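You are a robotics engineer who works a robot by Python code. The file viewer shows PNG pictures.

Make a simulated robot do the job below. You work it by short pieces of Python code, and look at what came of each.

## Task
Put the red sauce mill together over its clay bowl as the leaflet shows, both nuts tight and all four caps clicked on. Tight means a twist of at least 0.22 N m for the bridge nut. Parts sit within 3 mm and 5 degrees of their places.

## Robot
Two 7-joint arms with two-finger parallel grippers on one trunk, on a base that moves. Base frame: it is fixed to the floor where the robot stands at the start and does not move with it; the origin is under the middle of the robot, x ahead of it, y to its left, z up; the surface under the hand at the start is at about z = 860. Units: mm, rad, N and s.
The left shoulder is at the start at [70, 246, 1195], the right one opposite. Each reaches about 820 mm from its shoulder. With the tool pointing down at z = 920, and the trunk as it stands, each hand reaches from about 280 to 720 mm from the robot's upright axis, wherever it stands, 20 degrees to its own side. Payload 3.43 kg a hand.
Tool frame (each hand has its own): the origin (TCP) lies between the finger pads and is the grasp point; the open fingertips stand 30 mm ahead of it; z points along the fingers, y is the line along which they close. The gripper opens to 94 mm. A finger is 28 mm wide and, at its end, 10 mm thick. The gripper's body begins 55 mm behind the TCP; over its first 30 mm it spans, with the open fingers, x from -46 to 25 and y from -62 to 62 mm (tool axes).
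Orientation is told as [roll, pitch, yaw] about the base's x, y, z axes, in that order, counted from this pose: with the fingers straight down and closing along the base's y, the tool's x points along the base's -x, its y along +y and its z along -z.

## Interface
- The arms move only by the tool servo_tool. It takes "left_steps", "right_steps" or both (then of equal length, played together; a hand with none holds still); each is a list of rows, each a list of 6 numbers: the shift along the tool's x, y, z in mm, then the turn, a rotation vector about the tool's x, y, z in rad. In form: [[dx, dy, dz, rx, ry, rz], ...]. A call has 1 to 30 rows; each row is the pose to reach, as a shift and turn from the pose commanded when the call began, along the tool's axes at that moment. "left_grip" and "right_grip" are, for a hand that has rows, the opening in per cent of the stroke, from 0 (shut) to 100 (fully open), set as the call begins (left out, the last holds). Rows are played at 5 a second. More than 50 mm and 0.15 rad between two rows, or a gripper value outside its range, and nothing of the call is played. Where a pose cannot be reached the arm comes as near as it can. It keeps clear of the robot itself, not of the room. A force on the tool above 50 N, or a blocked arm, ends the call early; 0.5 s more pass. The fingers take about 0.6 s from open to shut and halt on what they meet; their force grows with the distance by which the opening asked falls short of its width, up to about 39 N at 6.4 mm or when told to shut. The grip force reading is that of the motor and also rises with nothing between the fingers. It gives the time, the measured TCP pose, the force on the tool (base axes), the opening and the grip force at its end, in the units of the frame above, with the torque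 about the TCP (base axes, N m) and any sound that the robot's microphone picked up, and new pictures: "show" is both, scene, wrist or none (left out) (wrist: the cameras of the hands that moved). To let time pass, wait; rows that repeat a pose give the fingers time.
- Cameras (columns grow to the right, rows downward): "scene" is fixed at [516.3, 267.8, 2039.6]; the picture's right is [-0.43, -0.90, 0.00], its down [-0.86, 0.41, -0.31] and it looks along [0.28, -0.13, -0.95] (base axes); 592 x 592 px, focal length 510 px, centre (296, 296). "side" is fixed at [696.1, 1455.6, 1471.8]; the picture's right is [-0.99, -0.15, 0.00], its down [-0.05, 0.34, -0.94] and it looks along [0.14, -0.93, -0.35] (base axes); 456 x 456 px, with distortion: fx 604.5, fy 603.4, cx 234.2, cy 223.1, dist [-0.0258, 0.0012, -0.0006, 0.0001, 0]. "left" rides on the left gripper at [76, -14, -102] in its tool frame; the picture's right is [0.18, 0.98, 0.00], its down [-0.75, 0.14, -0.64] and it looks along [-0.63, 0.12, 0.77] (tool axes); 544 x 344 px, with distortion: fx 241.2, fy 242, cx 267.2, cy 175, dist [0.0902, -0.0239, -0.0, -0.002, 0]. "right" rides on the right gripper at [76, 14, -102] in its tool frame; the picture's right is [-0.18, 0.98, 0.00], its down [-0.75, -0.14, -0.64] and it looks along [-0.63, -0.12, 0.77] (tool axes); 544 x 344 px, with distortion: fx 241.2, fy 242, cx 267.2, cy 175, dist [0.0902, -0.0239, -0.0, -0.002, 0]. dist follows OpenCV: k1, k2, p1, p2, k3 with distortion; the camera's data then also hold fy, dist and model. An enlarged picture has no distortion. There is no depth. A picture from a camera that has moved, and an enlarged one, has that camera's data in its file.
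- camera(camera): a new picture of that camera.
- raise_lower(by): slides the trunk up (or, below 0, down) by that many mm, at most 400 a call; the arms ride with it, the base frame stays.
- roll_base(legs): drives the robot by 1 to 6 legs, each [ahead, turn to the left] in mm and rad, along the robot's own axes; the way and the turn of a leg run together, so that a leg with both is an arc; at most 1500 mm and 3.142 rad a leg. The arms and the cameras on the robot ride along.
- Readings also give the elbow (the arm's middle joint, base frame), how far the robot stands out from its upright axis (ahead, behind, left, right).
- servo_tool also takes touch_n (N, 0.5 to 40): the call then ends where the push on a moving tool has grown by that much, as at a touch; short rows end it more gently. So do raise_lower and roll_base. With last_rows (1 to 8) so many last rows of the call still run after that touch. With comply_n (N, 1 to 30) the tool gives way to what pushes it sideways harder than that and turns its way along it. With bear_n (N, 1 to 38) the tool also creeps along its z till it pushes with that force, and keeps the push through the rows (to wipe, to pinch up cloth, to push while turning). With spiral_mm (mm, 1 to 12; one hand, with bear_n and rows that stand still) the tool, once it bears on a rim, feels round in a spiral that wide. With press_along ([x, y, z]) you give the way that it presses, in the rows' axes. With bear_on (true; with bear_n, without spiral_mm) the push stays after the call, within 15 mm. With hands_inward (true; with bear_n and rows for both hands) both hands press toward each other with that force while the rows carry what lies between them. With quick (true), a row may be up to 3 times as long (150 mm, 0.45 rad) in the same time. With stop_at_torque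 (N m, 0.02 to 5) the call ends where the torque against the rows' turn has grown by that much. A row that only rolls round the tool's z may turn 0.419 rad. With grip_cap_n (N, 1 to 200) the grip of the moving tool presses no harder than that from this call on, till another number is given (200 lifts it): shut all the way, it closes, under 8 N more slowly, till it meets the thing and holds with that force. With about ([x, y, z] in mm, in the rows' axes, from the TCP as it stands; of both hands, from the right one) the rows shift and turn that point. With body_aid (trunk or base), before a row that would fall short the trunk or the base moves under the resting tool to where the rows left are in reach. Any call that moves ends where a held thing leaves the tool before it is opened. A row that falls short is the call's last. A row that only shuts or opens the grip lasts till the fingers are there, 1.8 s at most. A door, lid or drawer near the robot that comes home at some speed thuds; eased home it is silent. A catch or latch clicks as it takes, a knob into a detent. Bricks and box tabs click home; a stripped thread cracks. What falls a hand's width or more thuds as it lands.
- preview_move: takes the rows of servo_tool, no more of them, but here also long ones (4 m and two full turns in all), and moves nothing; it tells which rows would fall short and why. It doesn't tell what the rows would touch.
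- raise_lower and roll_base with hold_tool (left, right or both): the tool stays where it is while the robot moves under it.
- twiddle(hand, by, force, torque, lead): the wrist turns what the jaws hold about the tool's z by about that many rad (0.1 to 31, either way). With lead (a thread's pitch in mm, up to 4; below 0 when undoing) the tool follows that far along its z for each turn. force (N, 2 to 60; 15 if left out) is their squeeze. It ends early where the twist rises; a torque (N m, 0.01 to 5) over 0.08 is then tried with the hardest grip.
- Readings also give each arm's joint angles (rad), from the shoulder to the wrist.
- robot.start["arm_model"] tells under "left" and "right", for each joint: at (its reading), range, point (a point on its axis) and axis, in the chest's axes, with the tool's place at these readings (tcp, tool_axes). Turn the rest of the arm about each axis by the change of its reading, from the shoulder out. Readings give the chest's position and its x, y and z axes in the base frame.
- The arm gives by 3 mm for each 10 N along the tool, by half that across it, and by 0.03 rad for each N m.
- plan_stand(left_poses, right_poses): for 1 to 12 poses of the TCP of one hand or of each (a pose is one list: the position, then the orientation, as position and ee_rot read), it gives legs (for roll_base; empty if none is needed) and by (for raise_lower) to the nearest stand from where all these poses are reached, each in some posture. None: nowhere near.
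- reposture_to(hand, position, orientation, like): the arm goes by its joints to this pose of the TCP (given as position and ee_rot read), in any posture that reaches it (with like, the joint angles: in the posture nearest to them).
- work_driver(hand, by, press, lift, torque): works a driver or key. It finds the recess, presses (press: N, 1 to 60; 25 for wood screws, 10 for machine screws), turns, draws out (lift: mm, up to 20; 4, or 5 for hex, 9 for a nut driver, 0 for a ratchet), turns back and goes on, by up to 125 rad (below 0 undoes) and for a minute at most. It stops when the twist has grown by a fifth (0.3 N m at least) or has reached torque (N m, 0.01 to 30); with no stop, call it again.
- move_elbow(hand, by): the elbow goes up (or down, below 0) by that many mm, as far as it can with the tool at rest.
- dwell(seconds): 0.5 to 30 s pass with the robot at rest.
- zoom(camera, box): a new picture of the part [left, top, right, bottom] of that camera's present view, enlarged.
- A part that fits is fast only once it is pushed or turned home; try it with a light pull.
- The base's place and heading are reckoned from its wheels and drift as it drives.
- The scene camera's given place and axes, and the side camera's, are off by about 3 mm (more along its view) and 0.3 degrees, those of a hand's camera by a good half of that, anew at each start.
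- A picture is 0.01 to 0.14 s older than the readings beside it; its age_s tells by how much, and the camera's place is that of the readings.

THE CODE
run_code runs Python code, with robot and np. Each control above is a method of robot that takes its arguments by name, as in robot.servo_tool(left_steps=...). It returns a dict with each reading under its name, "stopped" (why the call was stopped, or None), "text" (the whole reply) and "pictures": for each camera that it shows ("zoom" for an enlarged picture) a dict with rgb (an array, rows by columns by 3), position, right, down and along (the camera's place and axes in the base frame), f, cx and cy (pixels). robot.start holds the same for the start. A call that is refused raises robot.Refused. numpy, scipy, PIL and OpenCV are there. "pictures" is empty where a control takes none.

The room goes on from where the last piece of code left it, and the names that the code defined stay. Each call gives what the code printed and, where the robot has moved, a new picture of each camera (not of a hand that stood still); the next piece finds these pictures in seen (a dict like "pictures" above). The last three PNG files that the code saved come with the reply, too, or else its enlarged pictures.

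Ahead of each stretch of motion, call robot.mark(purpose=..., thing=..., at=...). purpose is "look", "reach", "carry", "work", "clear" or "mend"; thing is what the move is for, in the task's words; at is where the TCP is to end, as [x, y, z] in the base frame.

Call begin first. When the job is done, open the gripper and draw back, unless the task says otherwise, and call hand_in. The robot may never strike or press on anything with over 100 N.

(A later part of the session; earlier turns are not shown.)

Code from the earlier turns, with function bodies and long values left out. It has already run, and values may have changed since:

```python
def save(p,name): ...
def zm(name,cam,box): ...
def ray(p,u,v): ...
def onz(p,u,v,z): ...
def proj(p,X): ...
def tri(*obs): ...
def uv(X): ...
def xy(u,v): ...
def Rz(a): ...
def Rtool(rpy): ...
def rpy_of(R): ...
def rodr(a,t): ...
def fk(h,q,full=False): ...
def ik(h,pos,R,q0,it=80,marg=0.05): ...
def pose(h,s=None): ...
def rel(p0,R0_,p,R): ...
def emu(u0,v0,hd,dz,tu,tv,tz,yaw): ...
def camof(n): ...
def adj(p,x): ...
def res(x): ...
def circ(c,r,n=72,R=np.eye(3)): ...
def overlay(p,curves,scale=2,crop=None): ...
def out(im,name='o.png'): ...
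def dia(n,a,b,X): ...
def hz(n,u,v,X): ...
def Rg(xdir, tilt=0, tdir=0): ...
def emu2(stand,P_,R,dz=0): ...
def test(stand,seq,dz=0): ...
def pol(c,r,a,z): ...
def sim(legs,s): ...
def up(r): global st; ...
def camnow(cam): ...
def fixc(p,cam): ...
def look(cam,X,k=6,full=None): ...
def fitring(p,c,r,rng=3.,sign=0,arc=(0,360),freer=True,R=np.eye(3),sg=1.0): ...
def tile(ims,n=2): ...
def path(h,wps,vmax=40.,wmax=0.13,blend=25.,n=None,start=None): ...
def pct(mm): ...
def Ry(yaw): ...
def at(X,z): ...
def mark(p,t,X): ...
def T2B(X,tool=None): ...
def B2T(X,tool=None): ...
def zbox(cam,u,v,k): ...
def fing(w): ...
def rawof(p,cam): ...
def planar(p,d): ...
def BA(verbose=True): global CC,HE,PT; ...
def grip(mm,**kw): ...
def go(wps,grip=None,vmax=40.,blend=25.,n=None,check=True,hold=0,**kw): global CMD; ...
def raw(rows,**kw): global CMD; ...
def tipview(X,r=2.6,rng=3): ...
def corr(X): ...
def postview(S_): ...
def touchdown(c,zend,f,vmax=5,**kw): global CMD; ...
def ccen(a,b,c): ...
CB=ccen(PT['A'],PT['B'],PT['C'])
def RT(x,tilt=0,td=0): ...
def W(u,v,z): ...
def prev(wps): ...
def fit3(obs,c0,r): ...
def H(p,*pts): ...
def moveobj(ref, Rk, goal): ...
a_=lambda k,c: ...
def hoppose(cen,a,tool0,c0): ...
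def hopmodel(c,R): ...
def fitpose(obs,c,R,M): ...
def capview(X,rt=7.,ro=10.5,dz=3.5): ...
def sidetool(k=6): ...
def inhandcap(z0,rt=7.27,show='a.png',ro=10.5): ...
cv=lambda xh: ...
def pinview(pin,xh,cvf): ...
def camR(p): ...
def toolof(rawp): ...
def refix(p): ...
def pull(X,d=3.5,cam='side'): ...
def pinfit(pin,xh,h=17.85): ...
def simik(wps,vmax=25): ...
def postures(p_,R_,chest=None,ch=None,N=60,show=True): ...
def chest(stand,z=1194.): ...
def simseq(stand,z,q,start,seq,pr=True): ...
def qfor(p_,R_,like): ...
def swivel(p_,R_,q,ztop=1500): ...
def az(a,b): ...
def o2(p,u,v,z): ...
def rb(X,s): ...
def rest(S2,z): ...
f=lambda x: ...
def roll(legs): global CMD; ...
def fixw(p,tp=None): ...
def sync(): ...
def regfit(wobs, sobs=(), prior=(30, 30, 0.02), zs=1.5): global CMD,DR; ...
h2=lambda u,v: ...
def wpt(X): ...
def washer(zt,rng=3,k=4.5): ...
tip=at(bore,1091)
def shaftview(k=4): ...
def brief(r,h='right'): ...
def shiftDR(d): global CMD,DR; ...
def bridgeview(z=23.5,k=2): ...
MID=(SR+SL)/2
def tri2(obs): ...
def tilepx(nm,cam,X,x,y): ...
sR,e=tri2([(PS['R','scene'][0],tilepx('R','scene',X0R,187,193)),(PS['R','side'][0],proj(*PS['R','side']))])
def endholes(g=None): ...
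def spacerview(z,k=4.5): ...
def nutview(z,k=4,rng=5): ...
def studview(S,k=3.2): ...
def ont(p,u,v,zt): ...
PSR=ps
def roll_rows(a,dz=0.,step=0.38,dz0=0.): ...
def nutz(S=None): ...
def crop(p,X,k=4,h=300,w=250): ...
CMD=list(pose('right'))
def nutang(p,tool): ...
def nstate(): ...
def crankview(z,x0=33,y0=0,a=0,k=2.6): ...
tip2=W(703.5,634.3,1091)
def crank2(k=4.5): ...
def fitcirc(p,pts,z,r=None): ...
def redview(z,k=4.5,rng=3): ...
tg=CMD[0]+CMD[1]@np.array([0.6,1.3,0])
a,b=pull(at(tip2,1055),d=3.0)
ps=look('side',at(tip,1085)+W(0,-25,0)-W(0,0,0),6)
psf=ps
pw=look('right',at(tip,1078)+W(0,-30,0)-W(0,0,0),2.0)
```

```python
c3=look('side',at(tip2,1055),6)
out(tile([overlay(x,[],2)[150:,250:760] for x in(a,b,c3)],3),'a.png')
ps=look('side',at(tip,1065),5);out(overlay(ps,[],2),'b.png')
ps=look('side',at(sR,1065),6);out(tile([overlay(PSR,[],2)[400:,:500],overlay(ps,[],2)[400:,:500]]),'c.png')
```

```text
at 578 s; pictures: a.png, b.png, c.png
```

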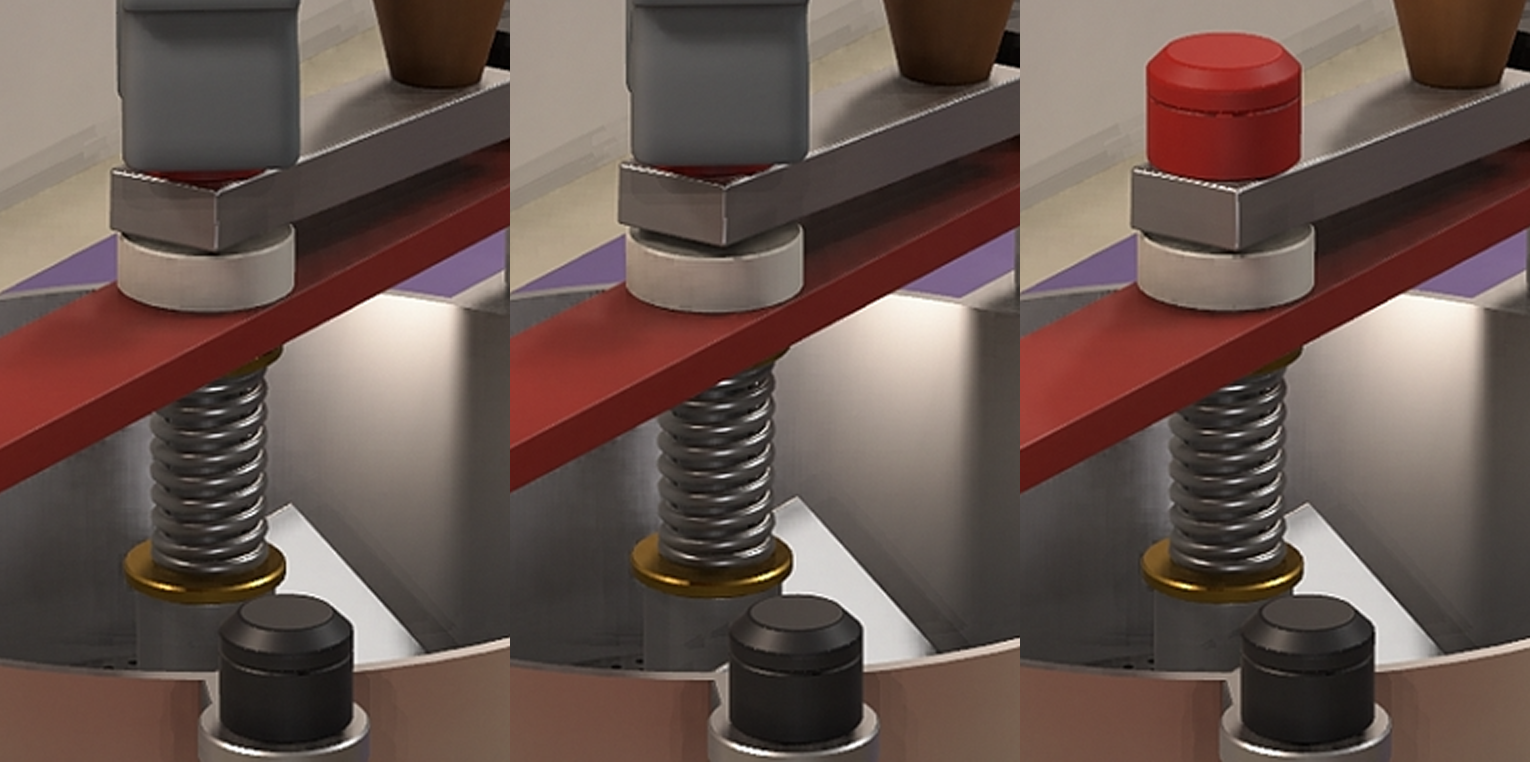

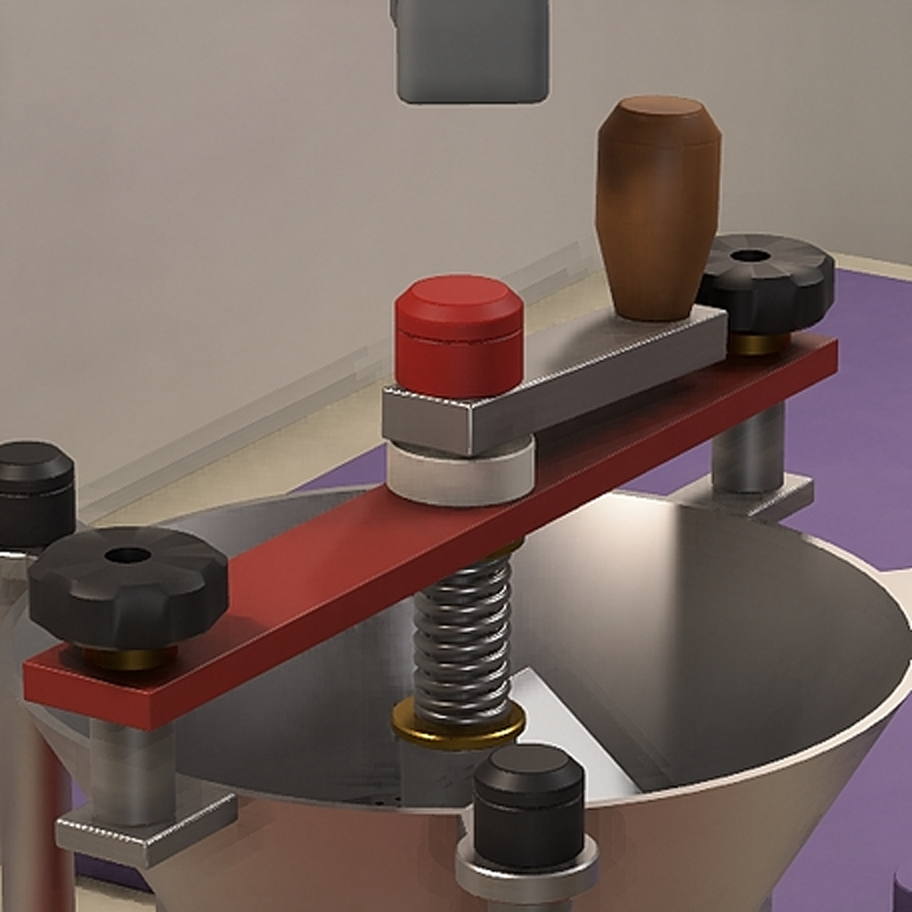

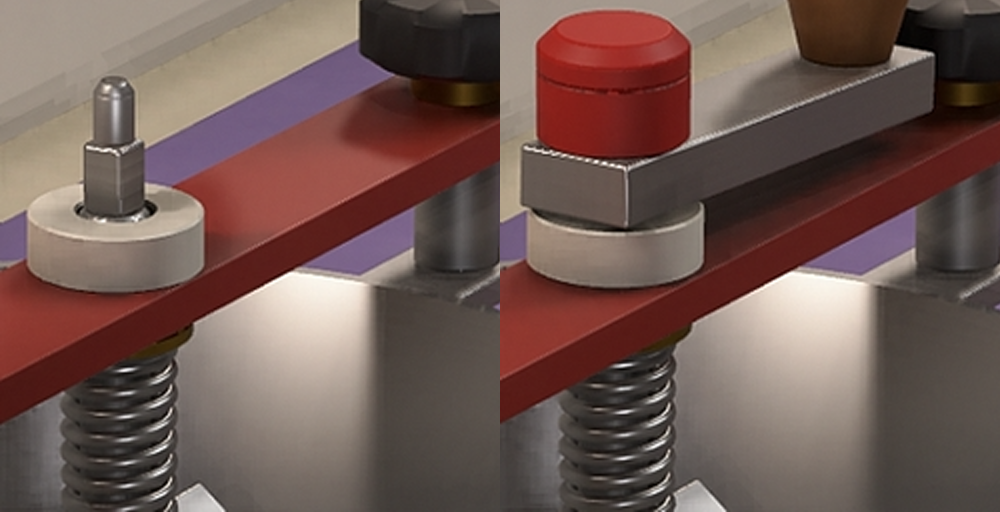

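```python
r=up(robot.dwell(seconds=6));print(r.get('heard'))
ps=look('side',at(tip,1085)+W(0,-25,0)-W(0,0,0),6)
out(tile([overlay(psf,[],2)[360:700,270:850],overlay(ps,[],2)[360:700,270:850]],1),'a.png')
pwA=look('right',W(703,640,1079),6);pwB=look('right',W(701,555,1077),5)
out(tile([overlay(pwA,[],2),overlay(pwB,[],2)],1),'b.png')
out(overlay(ps,[],3)[540:1050,400:1200],'c.png')
```

```text
None
at 584 s; pictures: scene, side, a.png, b.png, c.png
```

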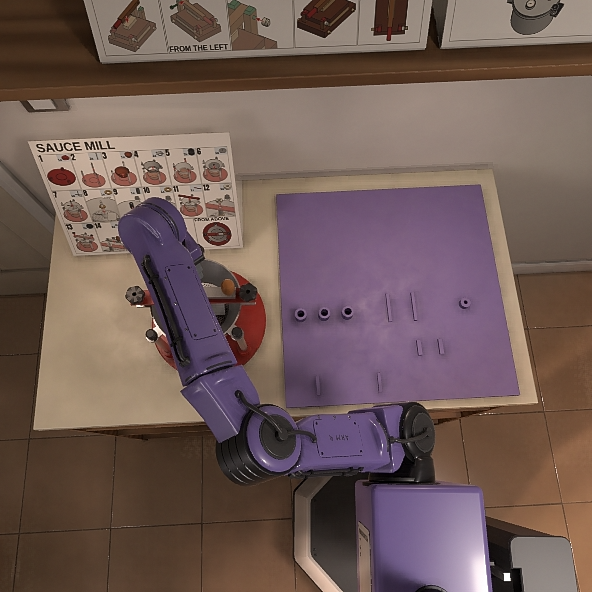

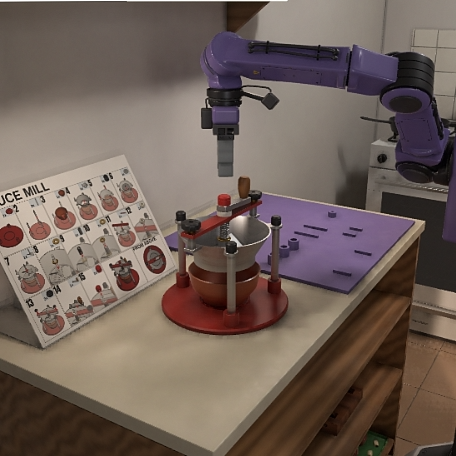

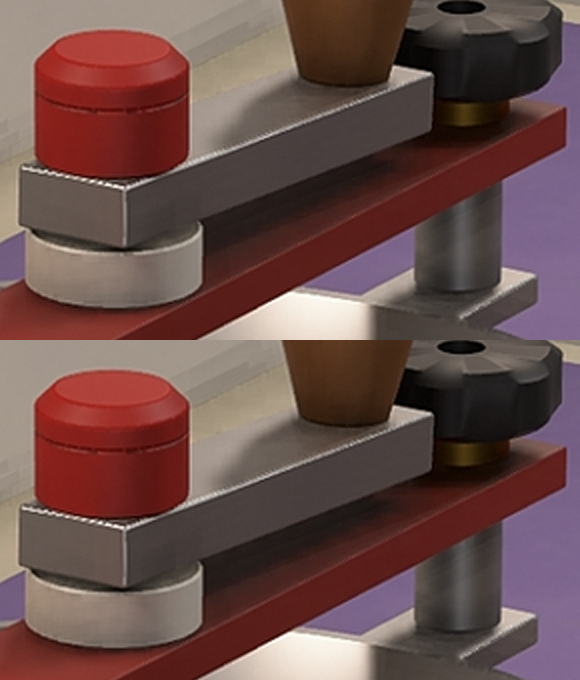

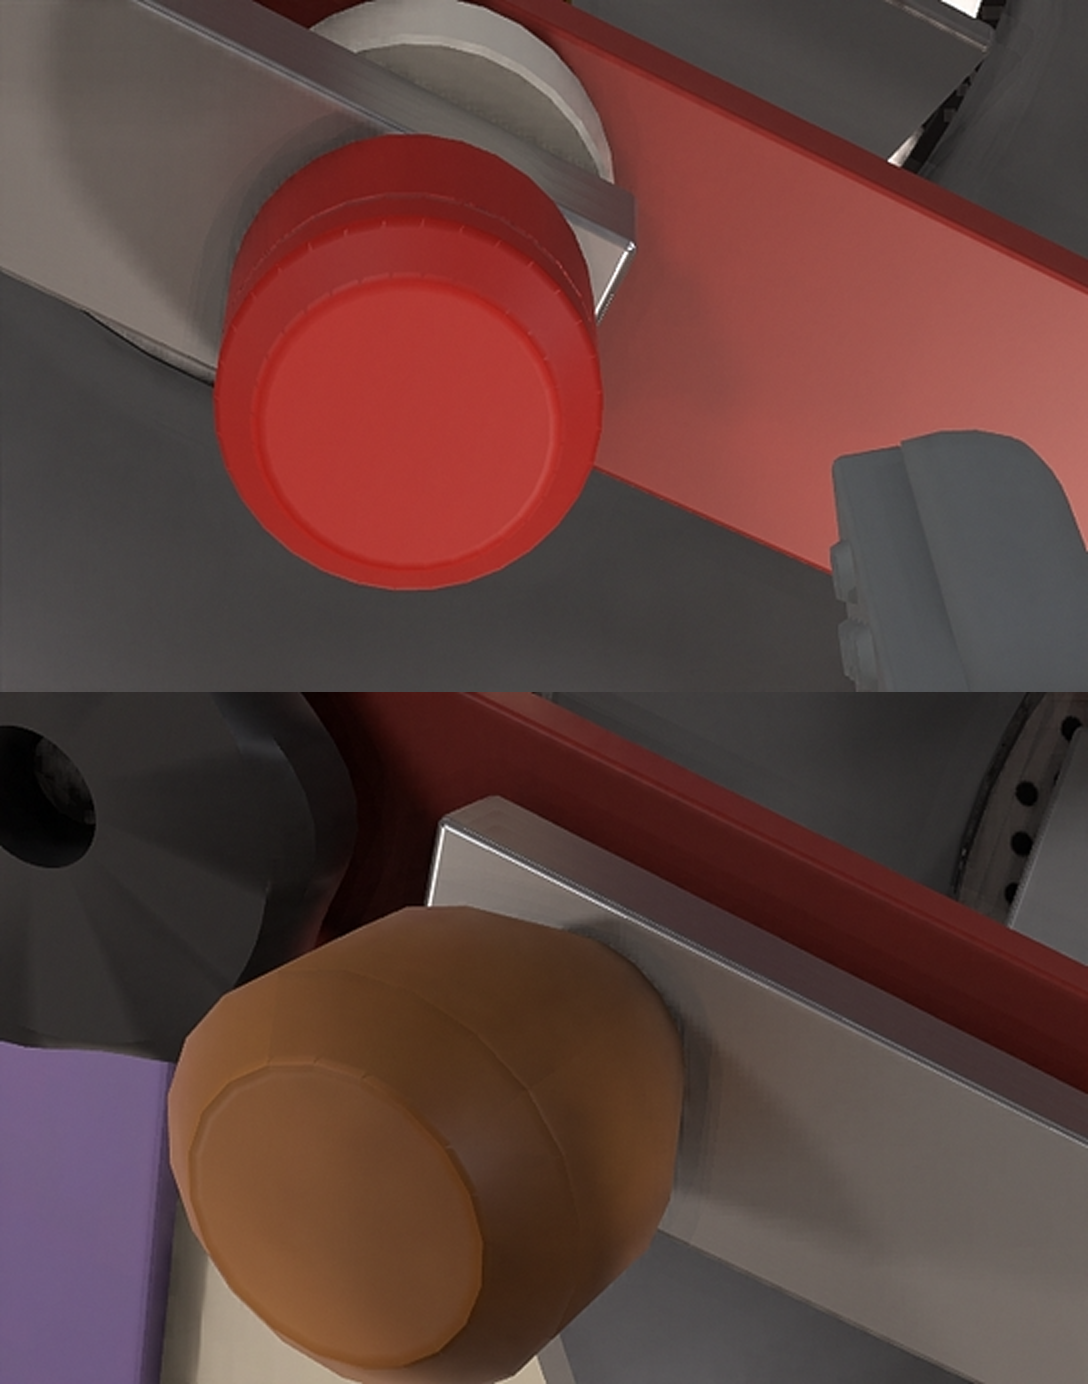

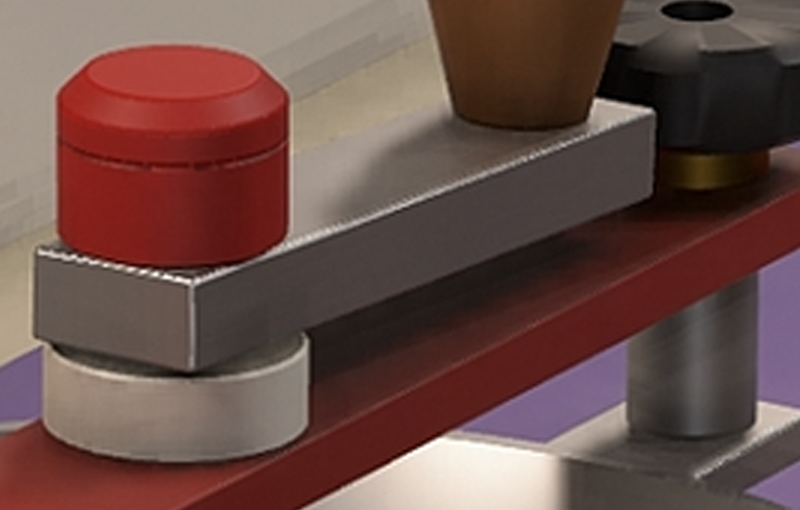

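```python
s3=lambda x,y:np.array([(x+400-1)/3,(y+540-1)/3])
n_,e1=tri2([(ps,s3(195,281)),(pwA,h2(633,245))]);f_,e2=tri2([(ps,s3(655,111)),(pwB,h2(443,130))])
print(uv(n_),n_[2],e1,uv(f_),f_[2],e2);d=f_-n_;print('len',np.linalg.norm(d),'tilt',np.degrees(np.arcsin(d[2]/np.linalg.norm(d))),'az',az(f_,n_))
# side camera alone: known length, crank in the bridge's vertical plane
for nm,w in(('near',s3(195,281)),('far',s3(655,111))):
    o,dd=ray(ps,*w);ax=W(np.cos(np.radians(88.6)),np.sin(np.radians(88.6)),0)-W(0,0,0);nn=np.cross(ax,[0,0,1]);P0=W(703.6,634.3,0)-nn*10.5
    t=(P0-o)@nn/(dd@nn);X=o+t*dd;print(nm,uv(X),X[2])
b1=o2(pwB,800,176,1058.2);b2=o2(pwA,1000,250,1058.2);print('bridge az in wrist view',az(b1,b2))
ct,e=tri2([(ps,s3(174,70)),(pwA,h2(409,423))]);print('cap top',uv(ct),ct[2],e)
```

```text
[694.64 643.03] 1079.8315304152175 [[2.4, 1.0], [-0.1, 6.1]] [691.3 545.6] 1073.458867236738 [[2.2, 0.4], [1.2, 5.8]]
len 97.69167170265352 tilt -3.740197573558679 az 88.03689573174249
near [693.39 646.4 ] 1081.3549120572443
far [690.98 547.62] 1074.1987999275611
bridge az in wrist view 88.56025774782852
cap top [705.09 630.52] 1099.2179863578854 [[2.6, 1.2], [-0.0, 7.1]]
at 584 s; pictures: none, as the robot has not moved
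```

```python
e=ont(pwA,409,423,pose('right')[0][2]-1.0-1099.6);print(e)
tg=CMD[0]+CMD[1]@np.array([e[0],e[1],0])
mark('work','red cap',at(tg,1129))
go([(at(tg,1160),None),(at(tg,1140),None)],grip=2,vmax=14,blend=4)
touchdown(tg,1124,3,vmax=4)
q0=look('side',at(tip,1085)+W(0,-25,0)-W(0,0,0),6)
raw([[0,0,d,0,0,0] for d in(1.5,3,4.5,5.5,5.5)])
q1=look('side',at(tip,1085)+W(0,-25,0)-W(0,0,0),6)
out(tile([overlay(x,[],2)[340:912,270:850] for x in(ps,q0,q1)],3),'a.png')
```

```text
[  2.82 -14.37  78.4 ]
t 585.5 stop: False pos [ 889.48  300.99 1139.  ] rpy [-0.003, -0.002, 0.202] F [-0.8, -1.0, 0.2] T [-0.02, 0.0, -0.01] w 1.5 g 0.1 q [2.23, -0.22, -1.36, 1.51, 1.54, -1.9, 0.3] elb [391. 509.] 1313.3 trunk 1141.4
   err [-2.17 -0.76 -1.  ] [-0.0024, -0.0021, -0.0013]
t 587.2 stop: True pos [ 892.57  300.38 1131.69] rpy [0.001, -0.003, 0.203] F [-0.5, 0.1, 0.5] T [-0.05, -0.01, -0.03] w 1.5 g 0.1 q [2.22, -0.22, -1.35, 1.53, 1.53, -1.88, 0.28] elb [388. 510.] 1312.0 trunk 1141.4
   > stopped in row 6 (right hand): the force on the tool changed by as much as was asked; the commanded pose now lies on the row's line, as far along as the tool got
   (cmd rebased)
t 588.2 stop: False pos [ 890.64  300.45 1131.68] rpy [0.003, -0.008, 0.203] F [1.3, -0.3, 9.9] T [0.11, -0.09, -0.04] w 1.5 g 0.1 q [2.22, -0.22, -1.35, 1.53, 1.53, -1.87, 0.27] elb [389. 508.] 1310.3 trunk 1142.0
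at 588 s; pictures: scene, right, side, a.png
```

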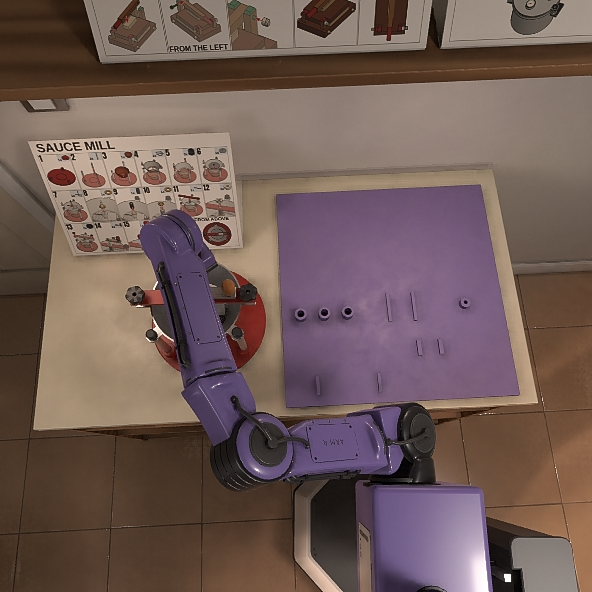

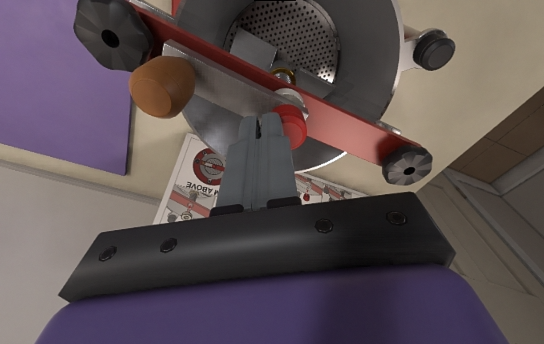

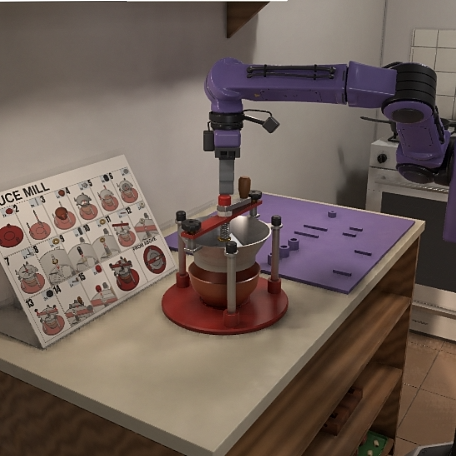

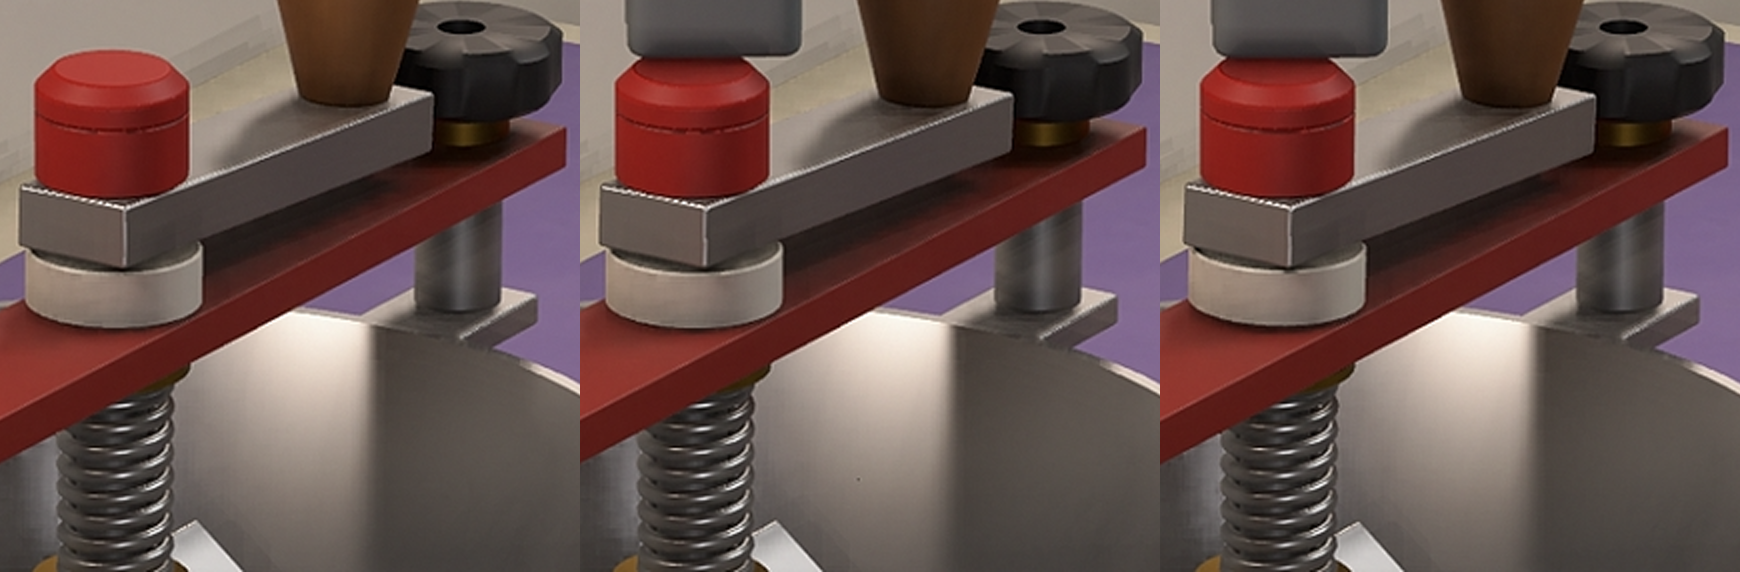

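```python
z0=pose('right')[0][2]
tg=np.array([CMD[0][0],CMD[0][1],0])+CMD[1]@np.array([-2.8,14.6,0]);print(tg,tip2)
mark('mend','red cap',at(tg,1130))
go([(at(CMD[0],z0+5),None),(at(tg,z0+5),None)],vmax=8,blend=3)
pw=look('right',T2B([0,0,33])[0],4);out(overlay(pw,[T2B([[0,0,z] for z in range(30,70,5)])],2),'b.png')
```

```text
[891.45 316.61  -0.  ] [ 891.9   319.01 1091.  ]
t 589.8 stop: False pos [ 889.6   314.82 1137.01] rpy [-0.001, -0.002, 0.205] F [-0.4, -0.7, -0.1] T [0.01, 0.0, 0.0] w 1.5 g 0.1 q [2.23, -0.21, -1.32, 1.48, 1.52, -1.89, 0.33] elb [388. 509.] 1311.2 trunk 1140.7
   err [-1.85 -1.79  0.33] [-0.0005, -0.0022, 0.0017]
at 590 s; pictures: scene, right, side, b.png
```

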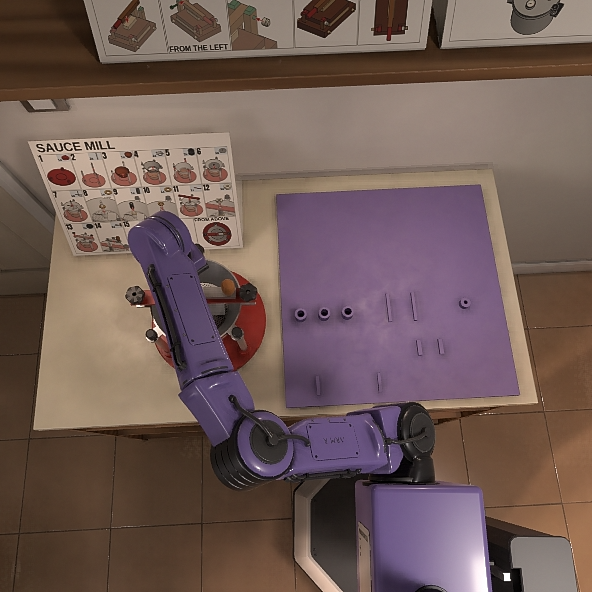

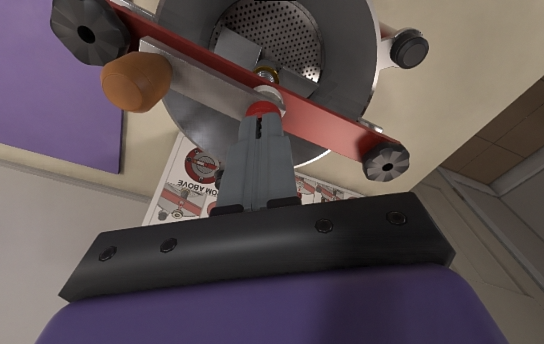

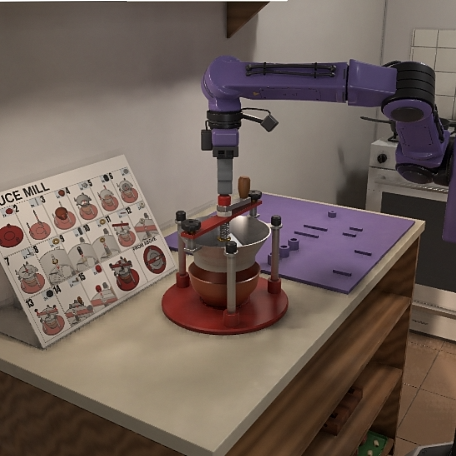

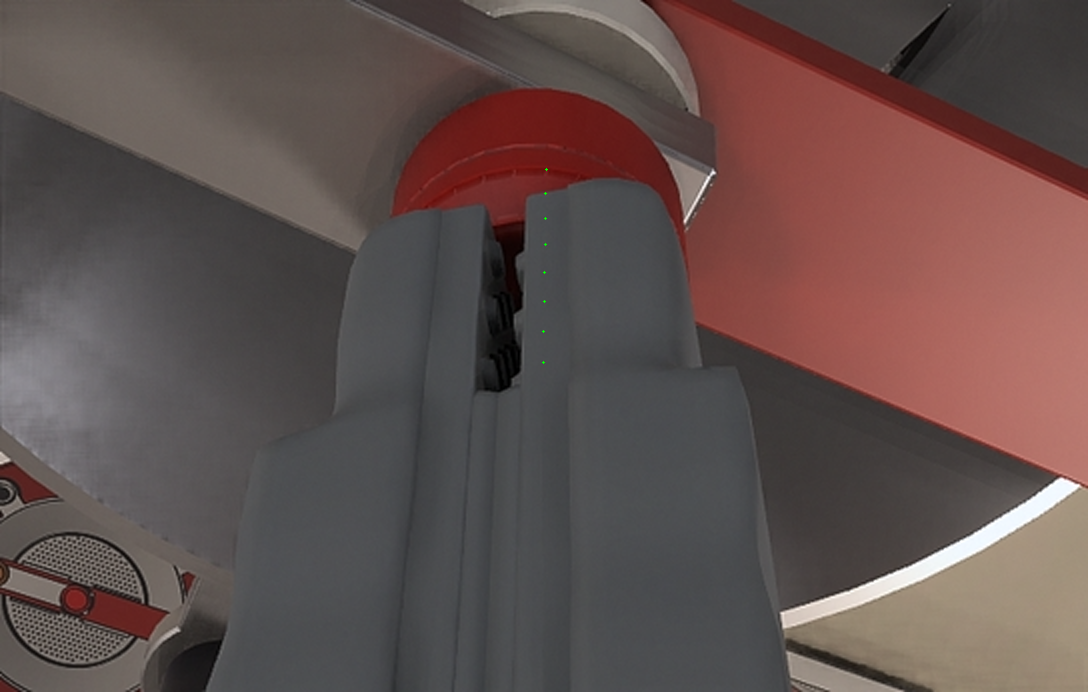

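```python
mark('work','red cap',at(CMD[0],1130))
r=raw([[0,0,d,0,0,0] for d in(2.5,5,7,9,11,13,14,14)],touch_n=19)
q2=look('side',at(tip,1085)+W(0,-25,0)-W(0,0,0),6)
out(tile([overlay(x,[],2)[340:912,270:850] for x in(ps,q2)],2),'a.png')
```

```text
t 591.6 stop: False pos [ 888.95  313.87 1131.22] rpy [-0.002, -0.014, 0.203] F [1.3, 0.2, 16.1] T [0.08, -0.1, 0.02] w 2.0 g 0.5 q [2.23, -0.22, -1.32, 1.5, 1.52, -1.86, 0.31] elb [388. 510.] 1313.4 trunk 1141.4
at 592 s; pictures: scene, right, side, a.png
```

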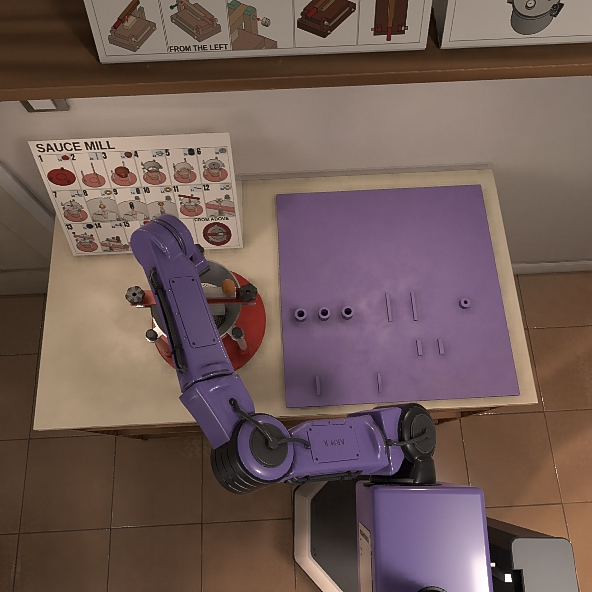

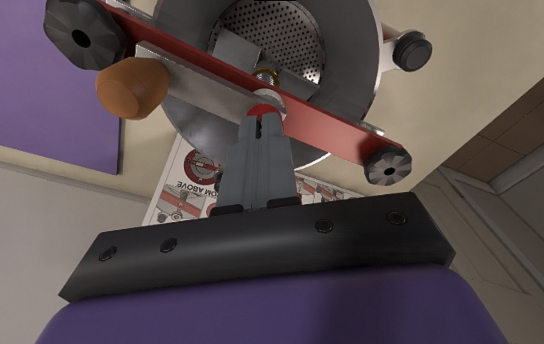

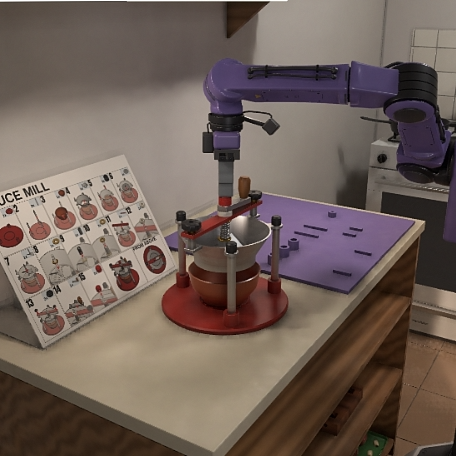

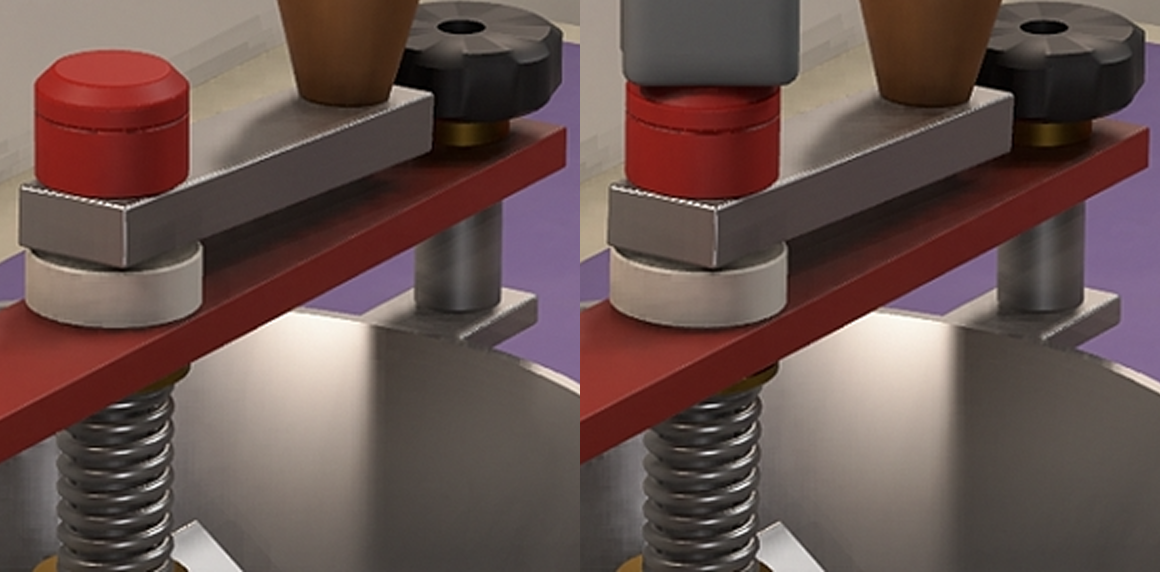

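```python
END=W(760,330,1150)
mark('clear','red cap',END)
go([(at(CMD[0],1165),None)],vmax=20)
go([(W(715,600,1192),None),(W(770,450,1190),RT(205)),(END,RT(198))],grip=94,vmax=40)
ps=look('side',at(CB,990),2.3);out(overlay(ps,[],2),'a.png')
pc=look('scene',at(CB,1020),3.6);out(overlay(pc,[],2),'b.png')
ps6=look('side',at(tip,1085)+W(0,-25,0)-W(0,0,0),6);ps3=look('side',at(MID,1060),3)
out(tile([overlay(ps6,[],2),overlay(ps3,[],2)]),'c.png')
```

```text
t 593.0 stop: False pos [ 889.73  315.81 1155.91] rpy [0.001, -0.002, 0.201] F [0.2, 0.1, -0.2] T [-0.02, -0.01, -0.02] w 1.5 g 0.0 q [2.27, -0.2, -1.33, 1.44, 1.52, -1.94, 0.38] elb [392. 504.] 1319.4 trunk 1140.4
   (cmd rebased)
t 595.7 stop: False pos [ 830.04   14.22 1152.5 ] rpy [0.0, 0.003, -0.074] F [-0.3, 0.8, -0.9] T [-0.01, 0.0, 0.0] w 93.9 g 0.0 q [2.37, 0.01, -1.8, 1.91, 1.31, -1.78, -0.23] elb [451. 470.] 1350.0 trunk 1140.5
   err [ 1.64 -1.87  2.5 ] [0.0006, 0.0031, 0.0024]
at 596 s; pictures: scene, right, side, a.png, b.png, c.png
```

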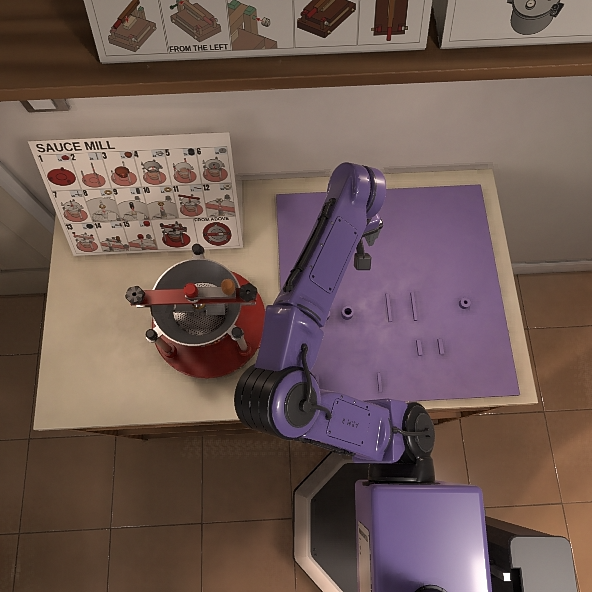

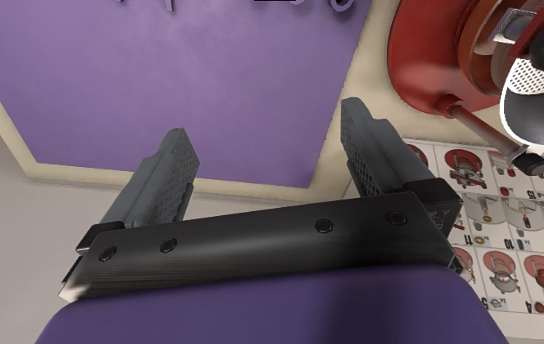

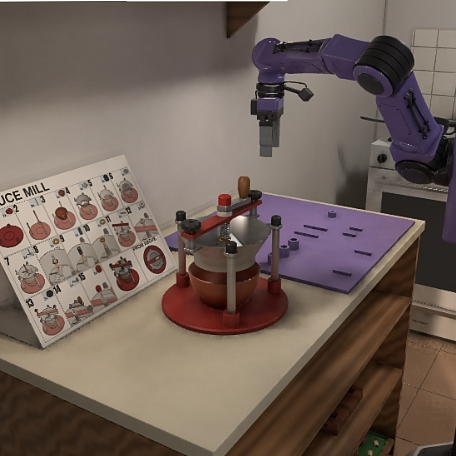

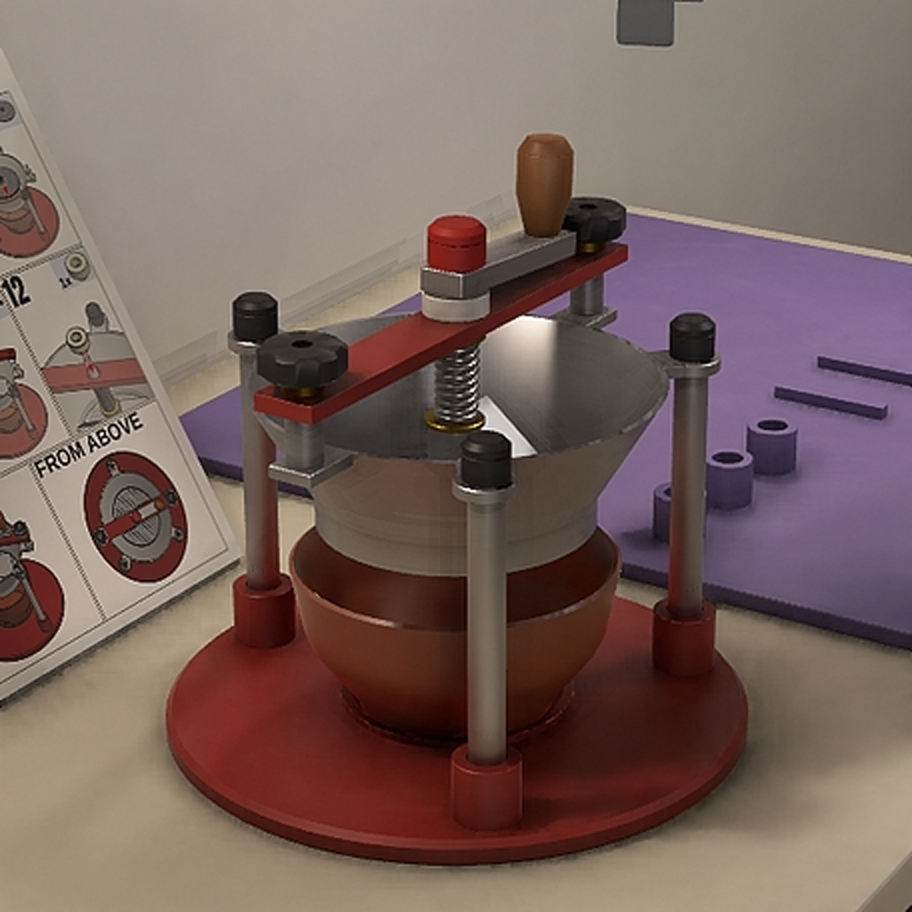

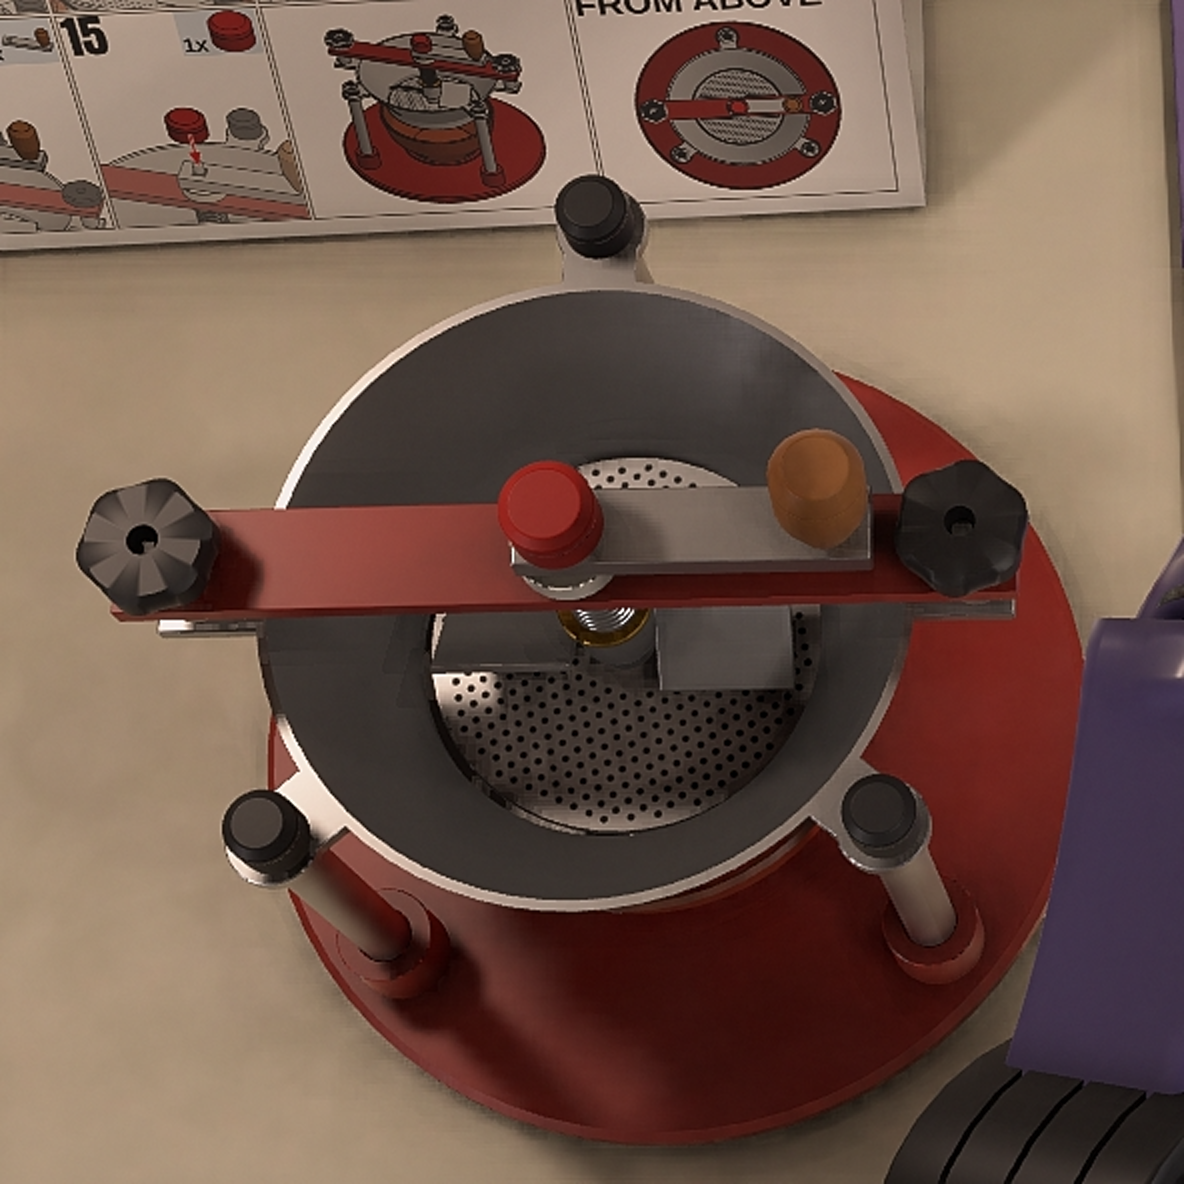

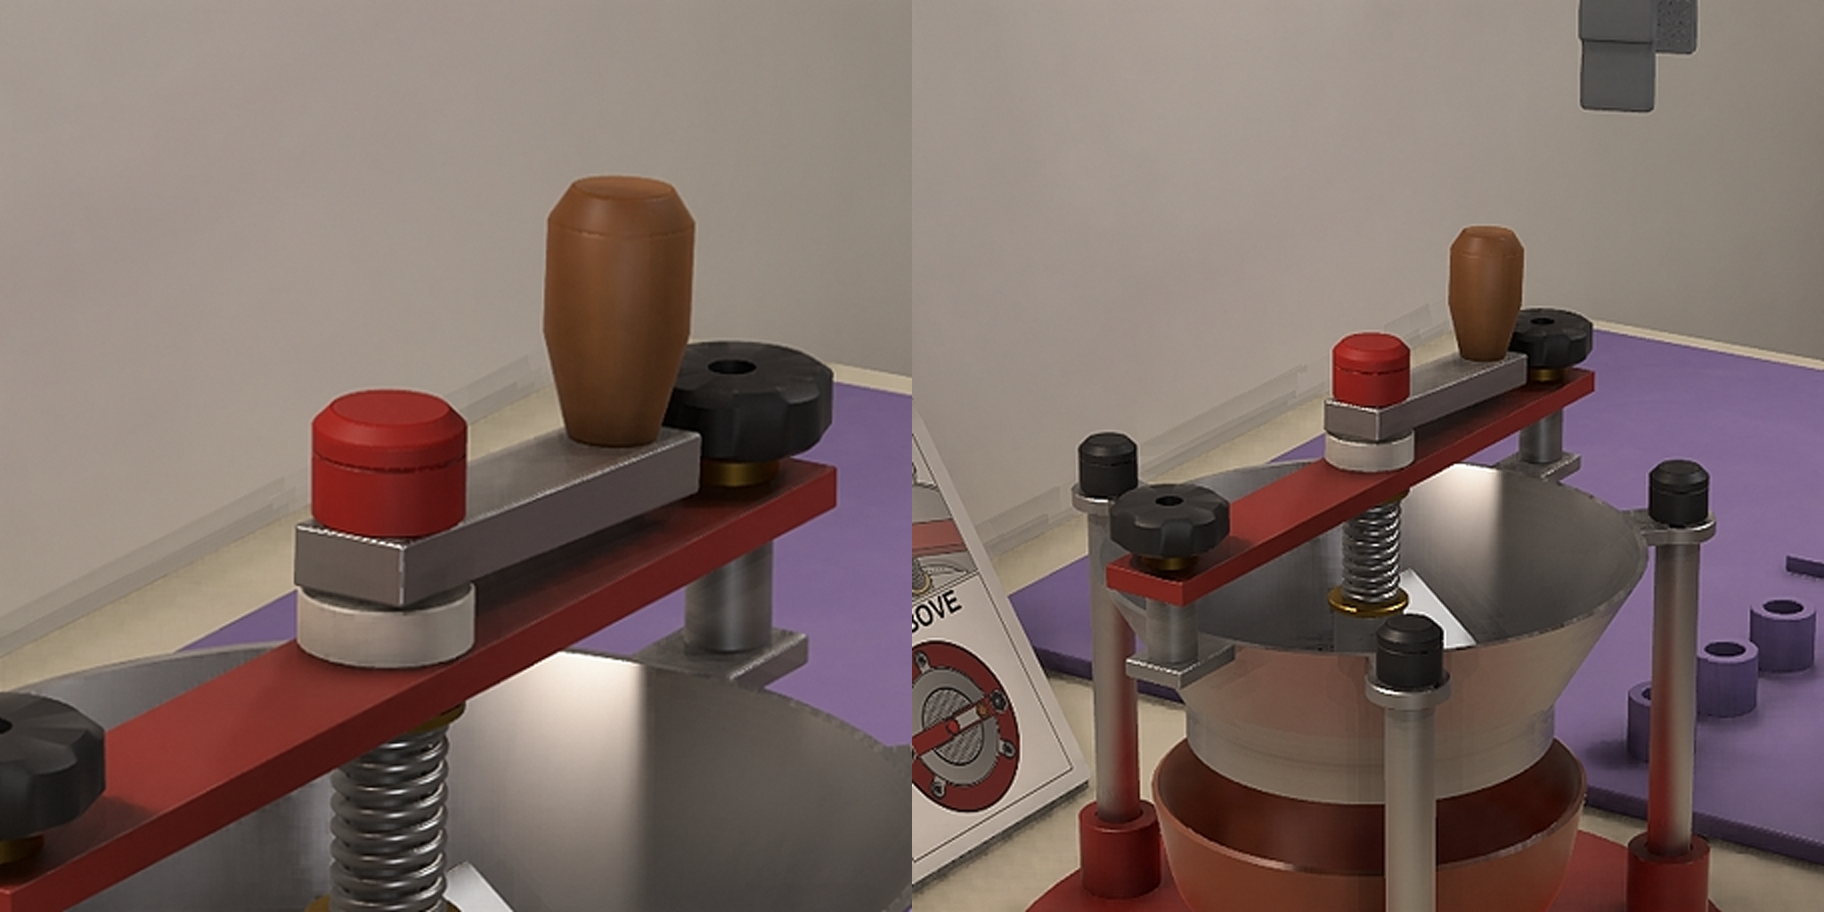

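```python
p6=look('scene',W(700,595,1078),6);im=overlay(p6,[],3);out(im[650:1150,400:1400],'a.png')
n_,e1=tri2([(ps6,h2(404,545)),(pc,h2(512,558))]);f_,e2=tri2([(ps6,h2(699,433)),(pc,h2(871,559))])
print(uv(n_),n_[2],e1,uv(f_),f_[2],e2);d=f_-n_;print('len',np.linalg.norm(d),'tilt',np.degrees(np.arcsin(d[2]/np.linalg.norm(d))),'az',az(f_,n_))
nl,_=tri2([(ps3,h2(257,501)),(pc,h2(142,539))]);nr,_=tri2([(ps3,h2(631,321)),(pc,h2(960,520))]);ct,_=tri2([(ps6,h2(389,408)),(pc,h2(547,499))])
print('nuts',uv(nl),nl[2],uv(nr),nr[2],az(nr,nl),'cap',uv(ct),ct[2])
```

```text
[694.   644.32] 1081.309776726057 [[-1.8, -0.7], [0.6, 1.1]] [691.58 547.57] 1074.1387543795386 [[0.8, 0.3], [-0.2, -0.5]]
len 97.04461806126841 tilt -4.237681173900663 az 88.56722654013787
nuts [706.75 746.73] 1078.6665123217058 [699.59 522.27] 1078.6967006431219 88.17369864096676 cap [704.47 631.42] 1099.8043947152228
at 596 s; pictures: a.png
```

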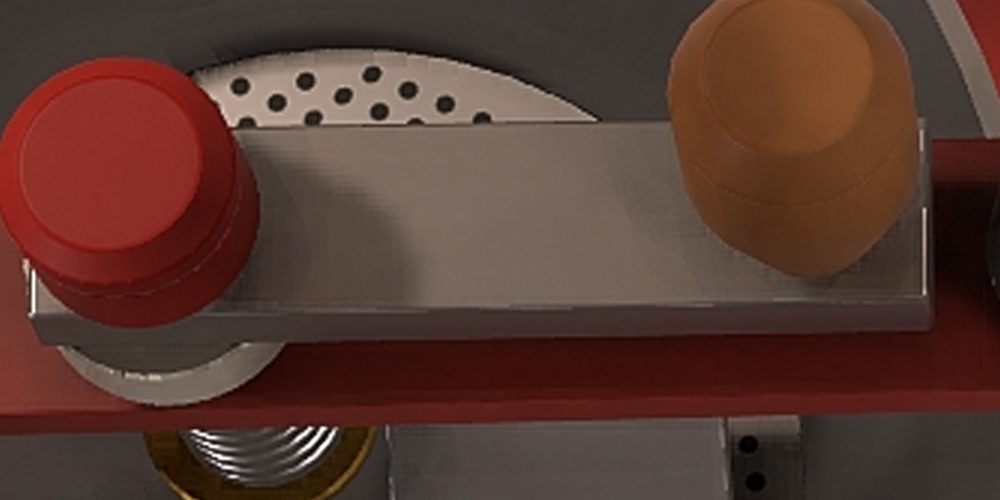

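```python
def ringtri(X,r,rs=3,rd=4,arcS=(0,360),arcD=(0,360),red=False):
    ob=[];ims=[]
    for cam,rg,arc in(('scene',rs,arcS),('side',rd,arcD)):
        p=look(cam,X,6);c,rr,s_=fitring(p,X,r,rg,0,freer=False,arc=arc);ob.append((p,proj(p,c)));w=proj(p,c).astype(int);im=overlay(p,[circ(c,r,24)],4);ims.append(im[w[1]*4-220:w[1]*4+220,w[0]*4-220:w[0]*4+220])
    Y,e=tri2(ob);print(uv(Y),round(Y[2],1),e);return Y,ims,ob
Yc,i1,oc=ringtri(ct,10,2,2);Yl,i2,_=ringtri(nl,4.3,2,3);Yr,i3,_=ringtri(nr,4.3,2,3)
out(tile(i1+i2+i3,4),'a.png');print('mid nuts',uv((Yl+Yr)/2),'base',uv(CB))
p=look('side',at(tip2,1062),6);out(overlay(p,[circ(W(703.2,634.5,z),r,36) for z,r in((1058.2,15),(1006.5,14),(1099.8,10))],2),'b.png')
p=look('scene',at(tip2,1062),6);out(overlay(p,[circ(W(703.2,634.5,z),r,36) for z,r in((1058.2,15),(1006.5,14),(1099.8,10))],2),'c.png')
```

```text
[703.23 632.64] 1100.3 [[-0.4, -0.8], [0.8, 0.4]]
[706.78 746.59] 1078.6 [[-0.3, -0.6], [0.6, 0.3]]
[699.5  522.43] 1078.5 [[-0.2, -0.3], [0.3, 0.2]]
mid nuts [703.14 634.51] base [703.4  634.05]
at 596 s; pictures: a.png, b.png, c.png
```

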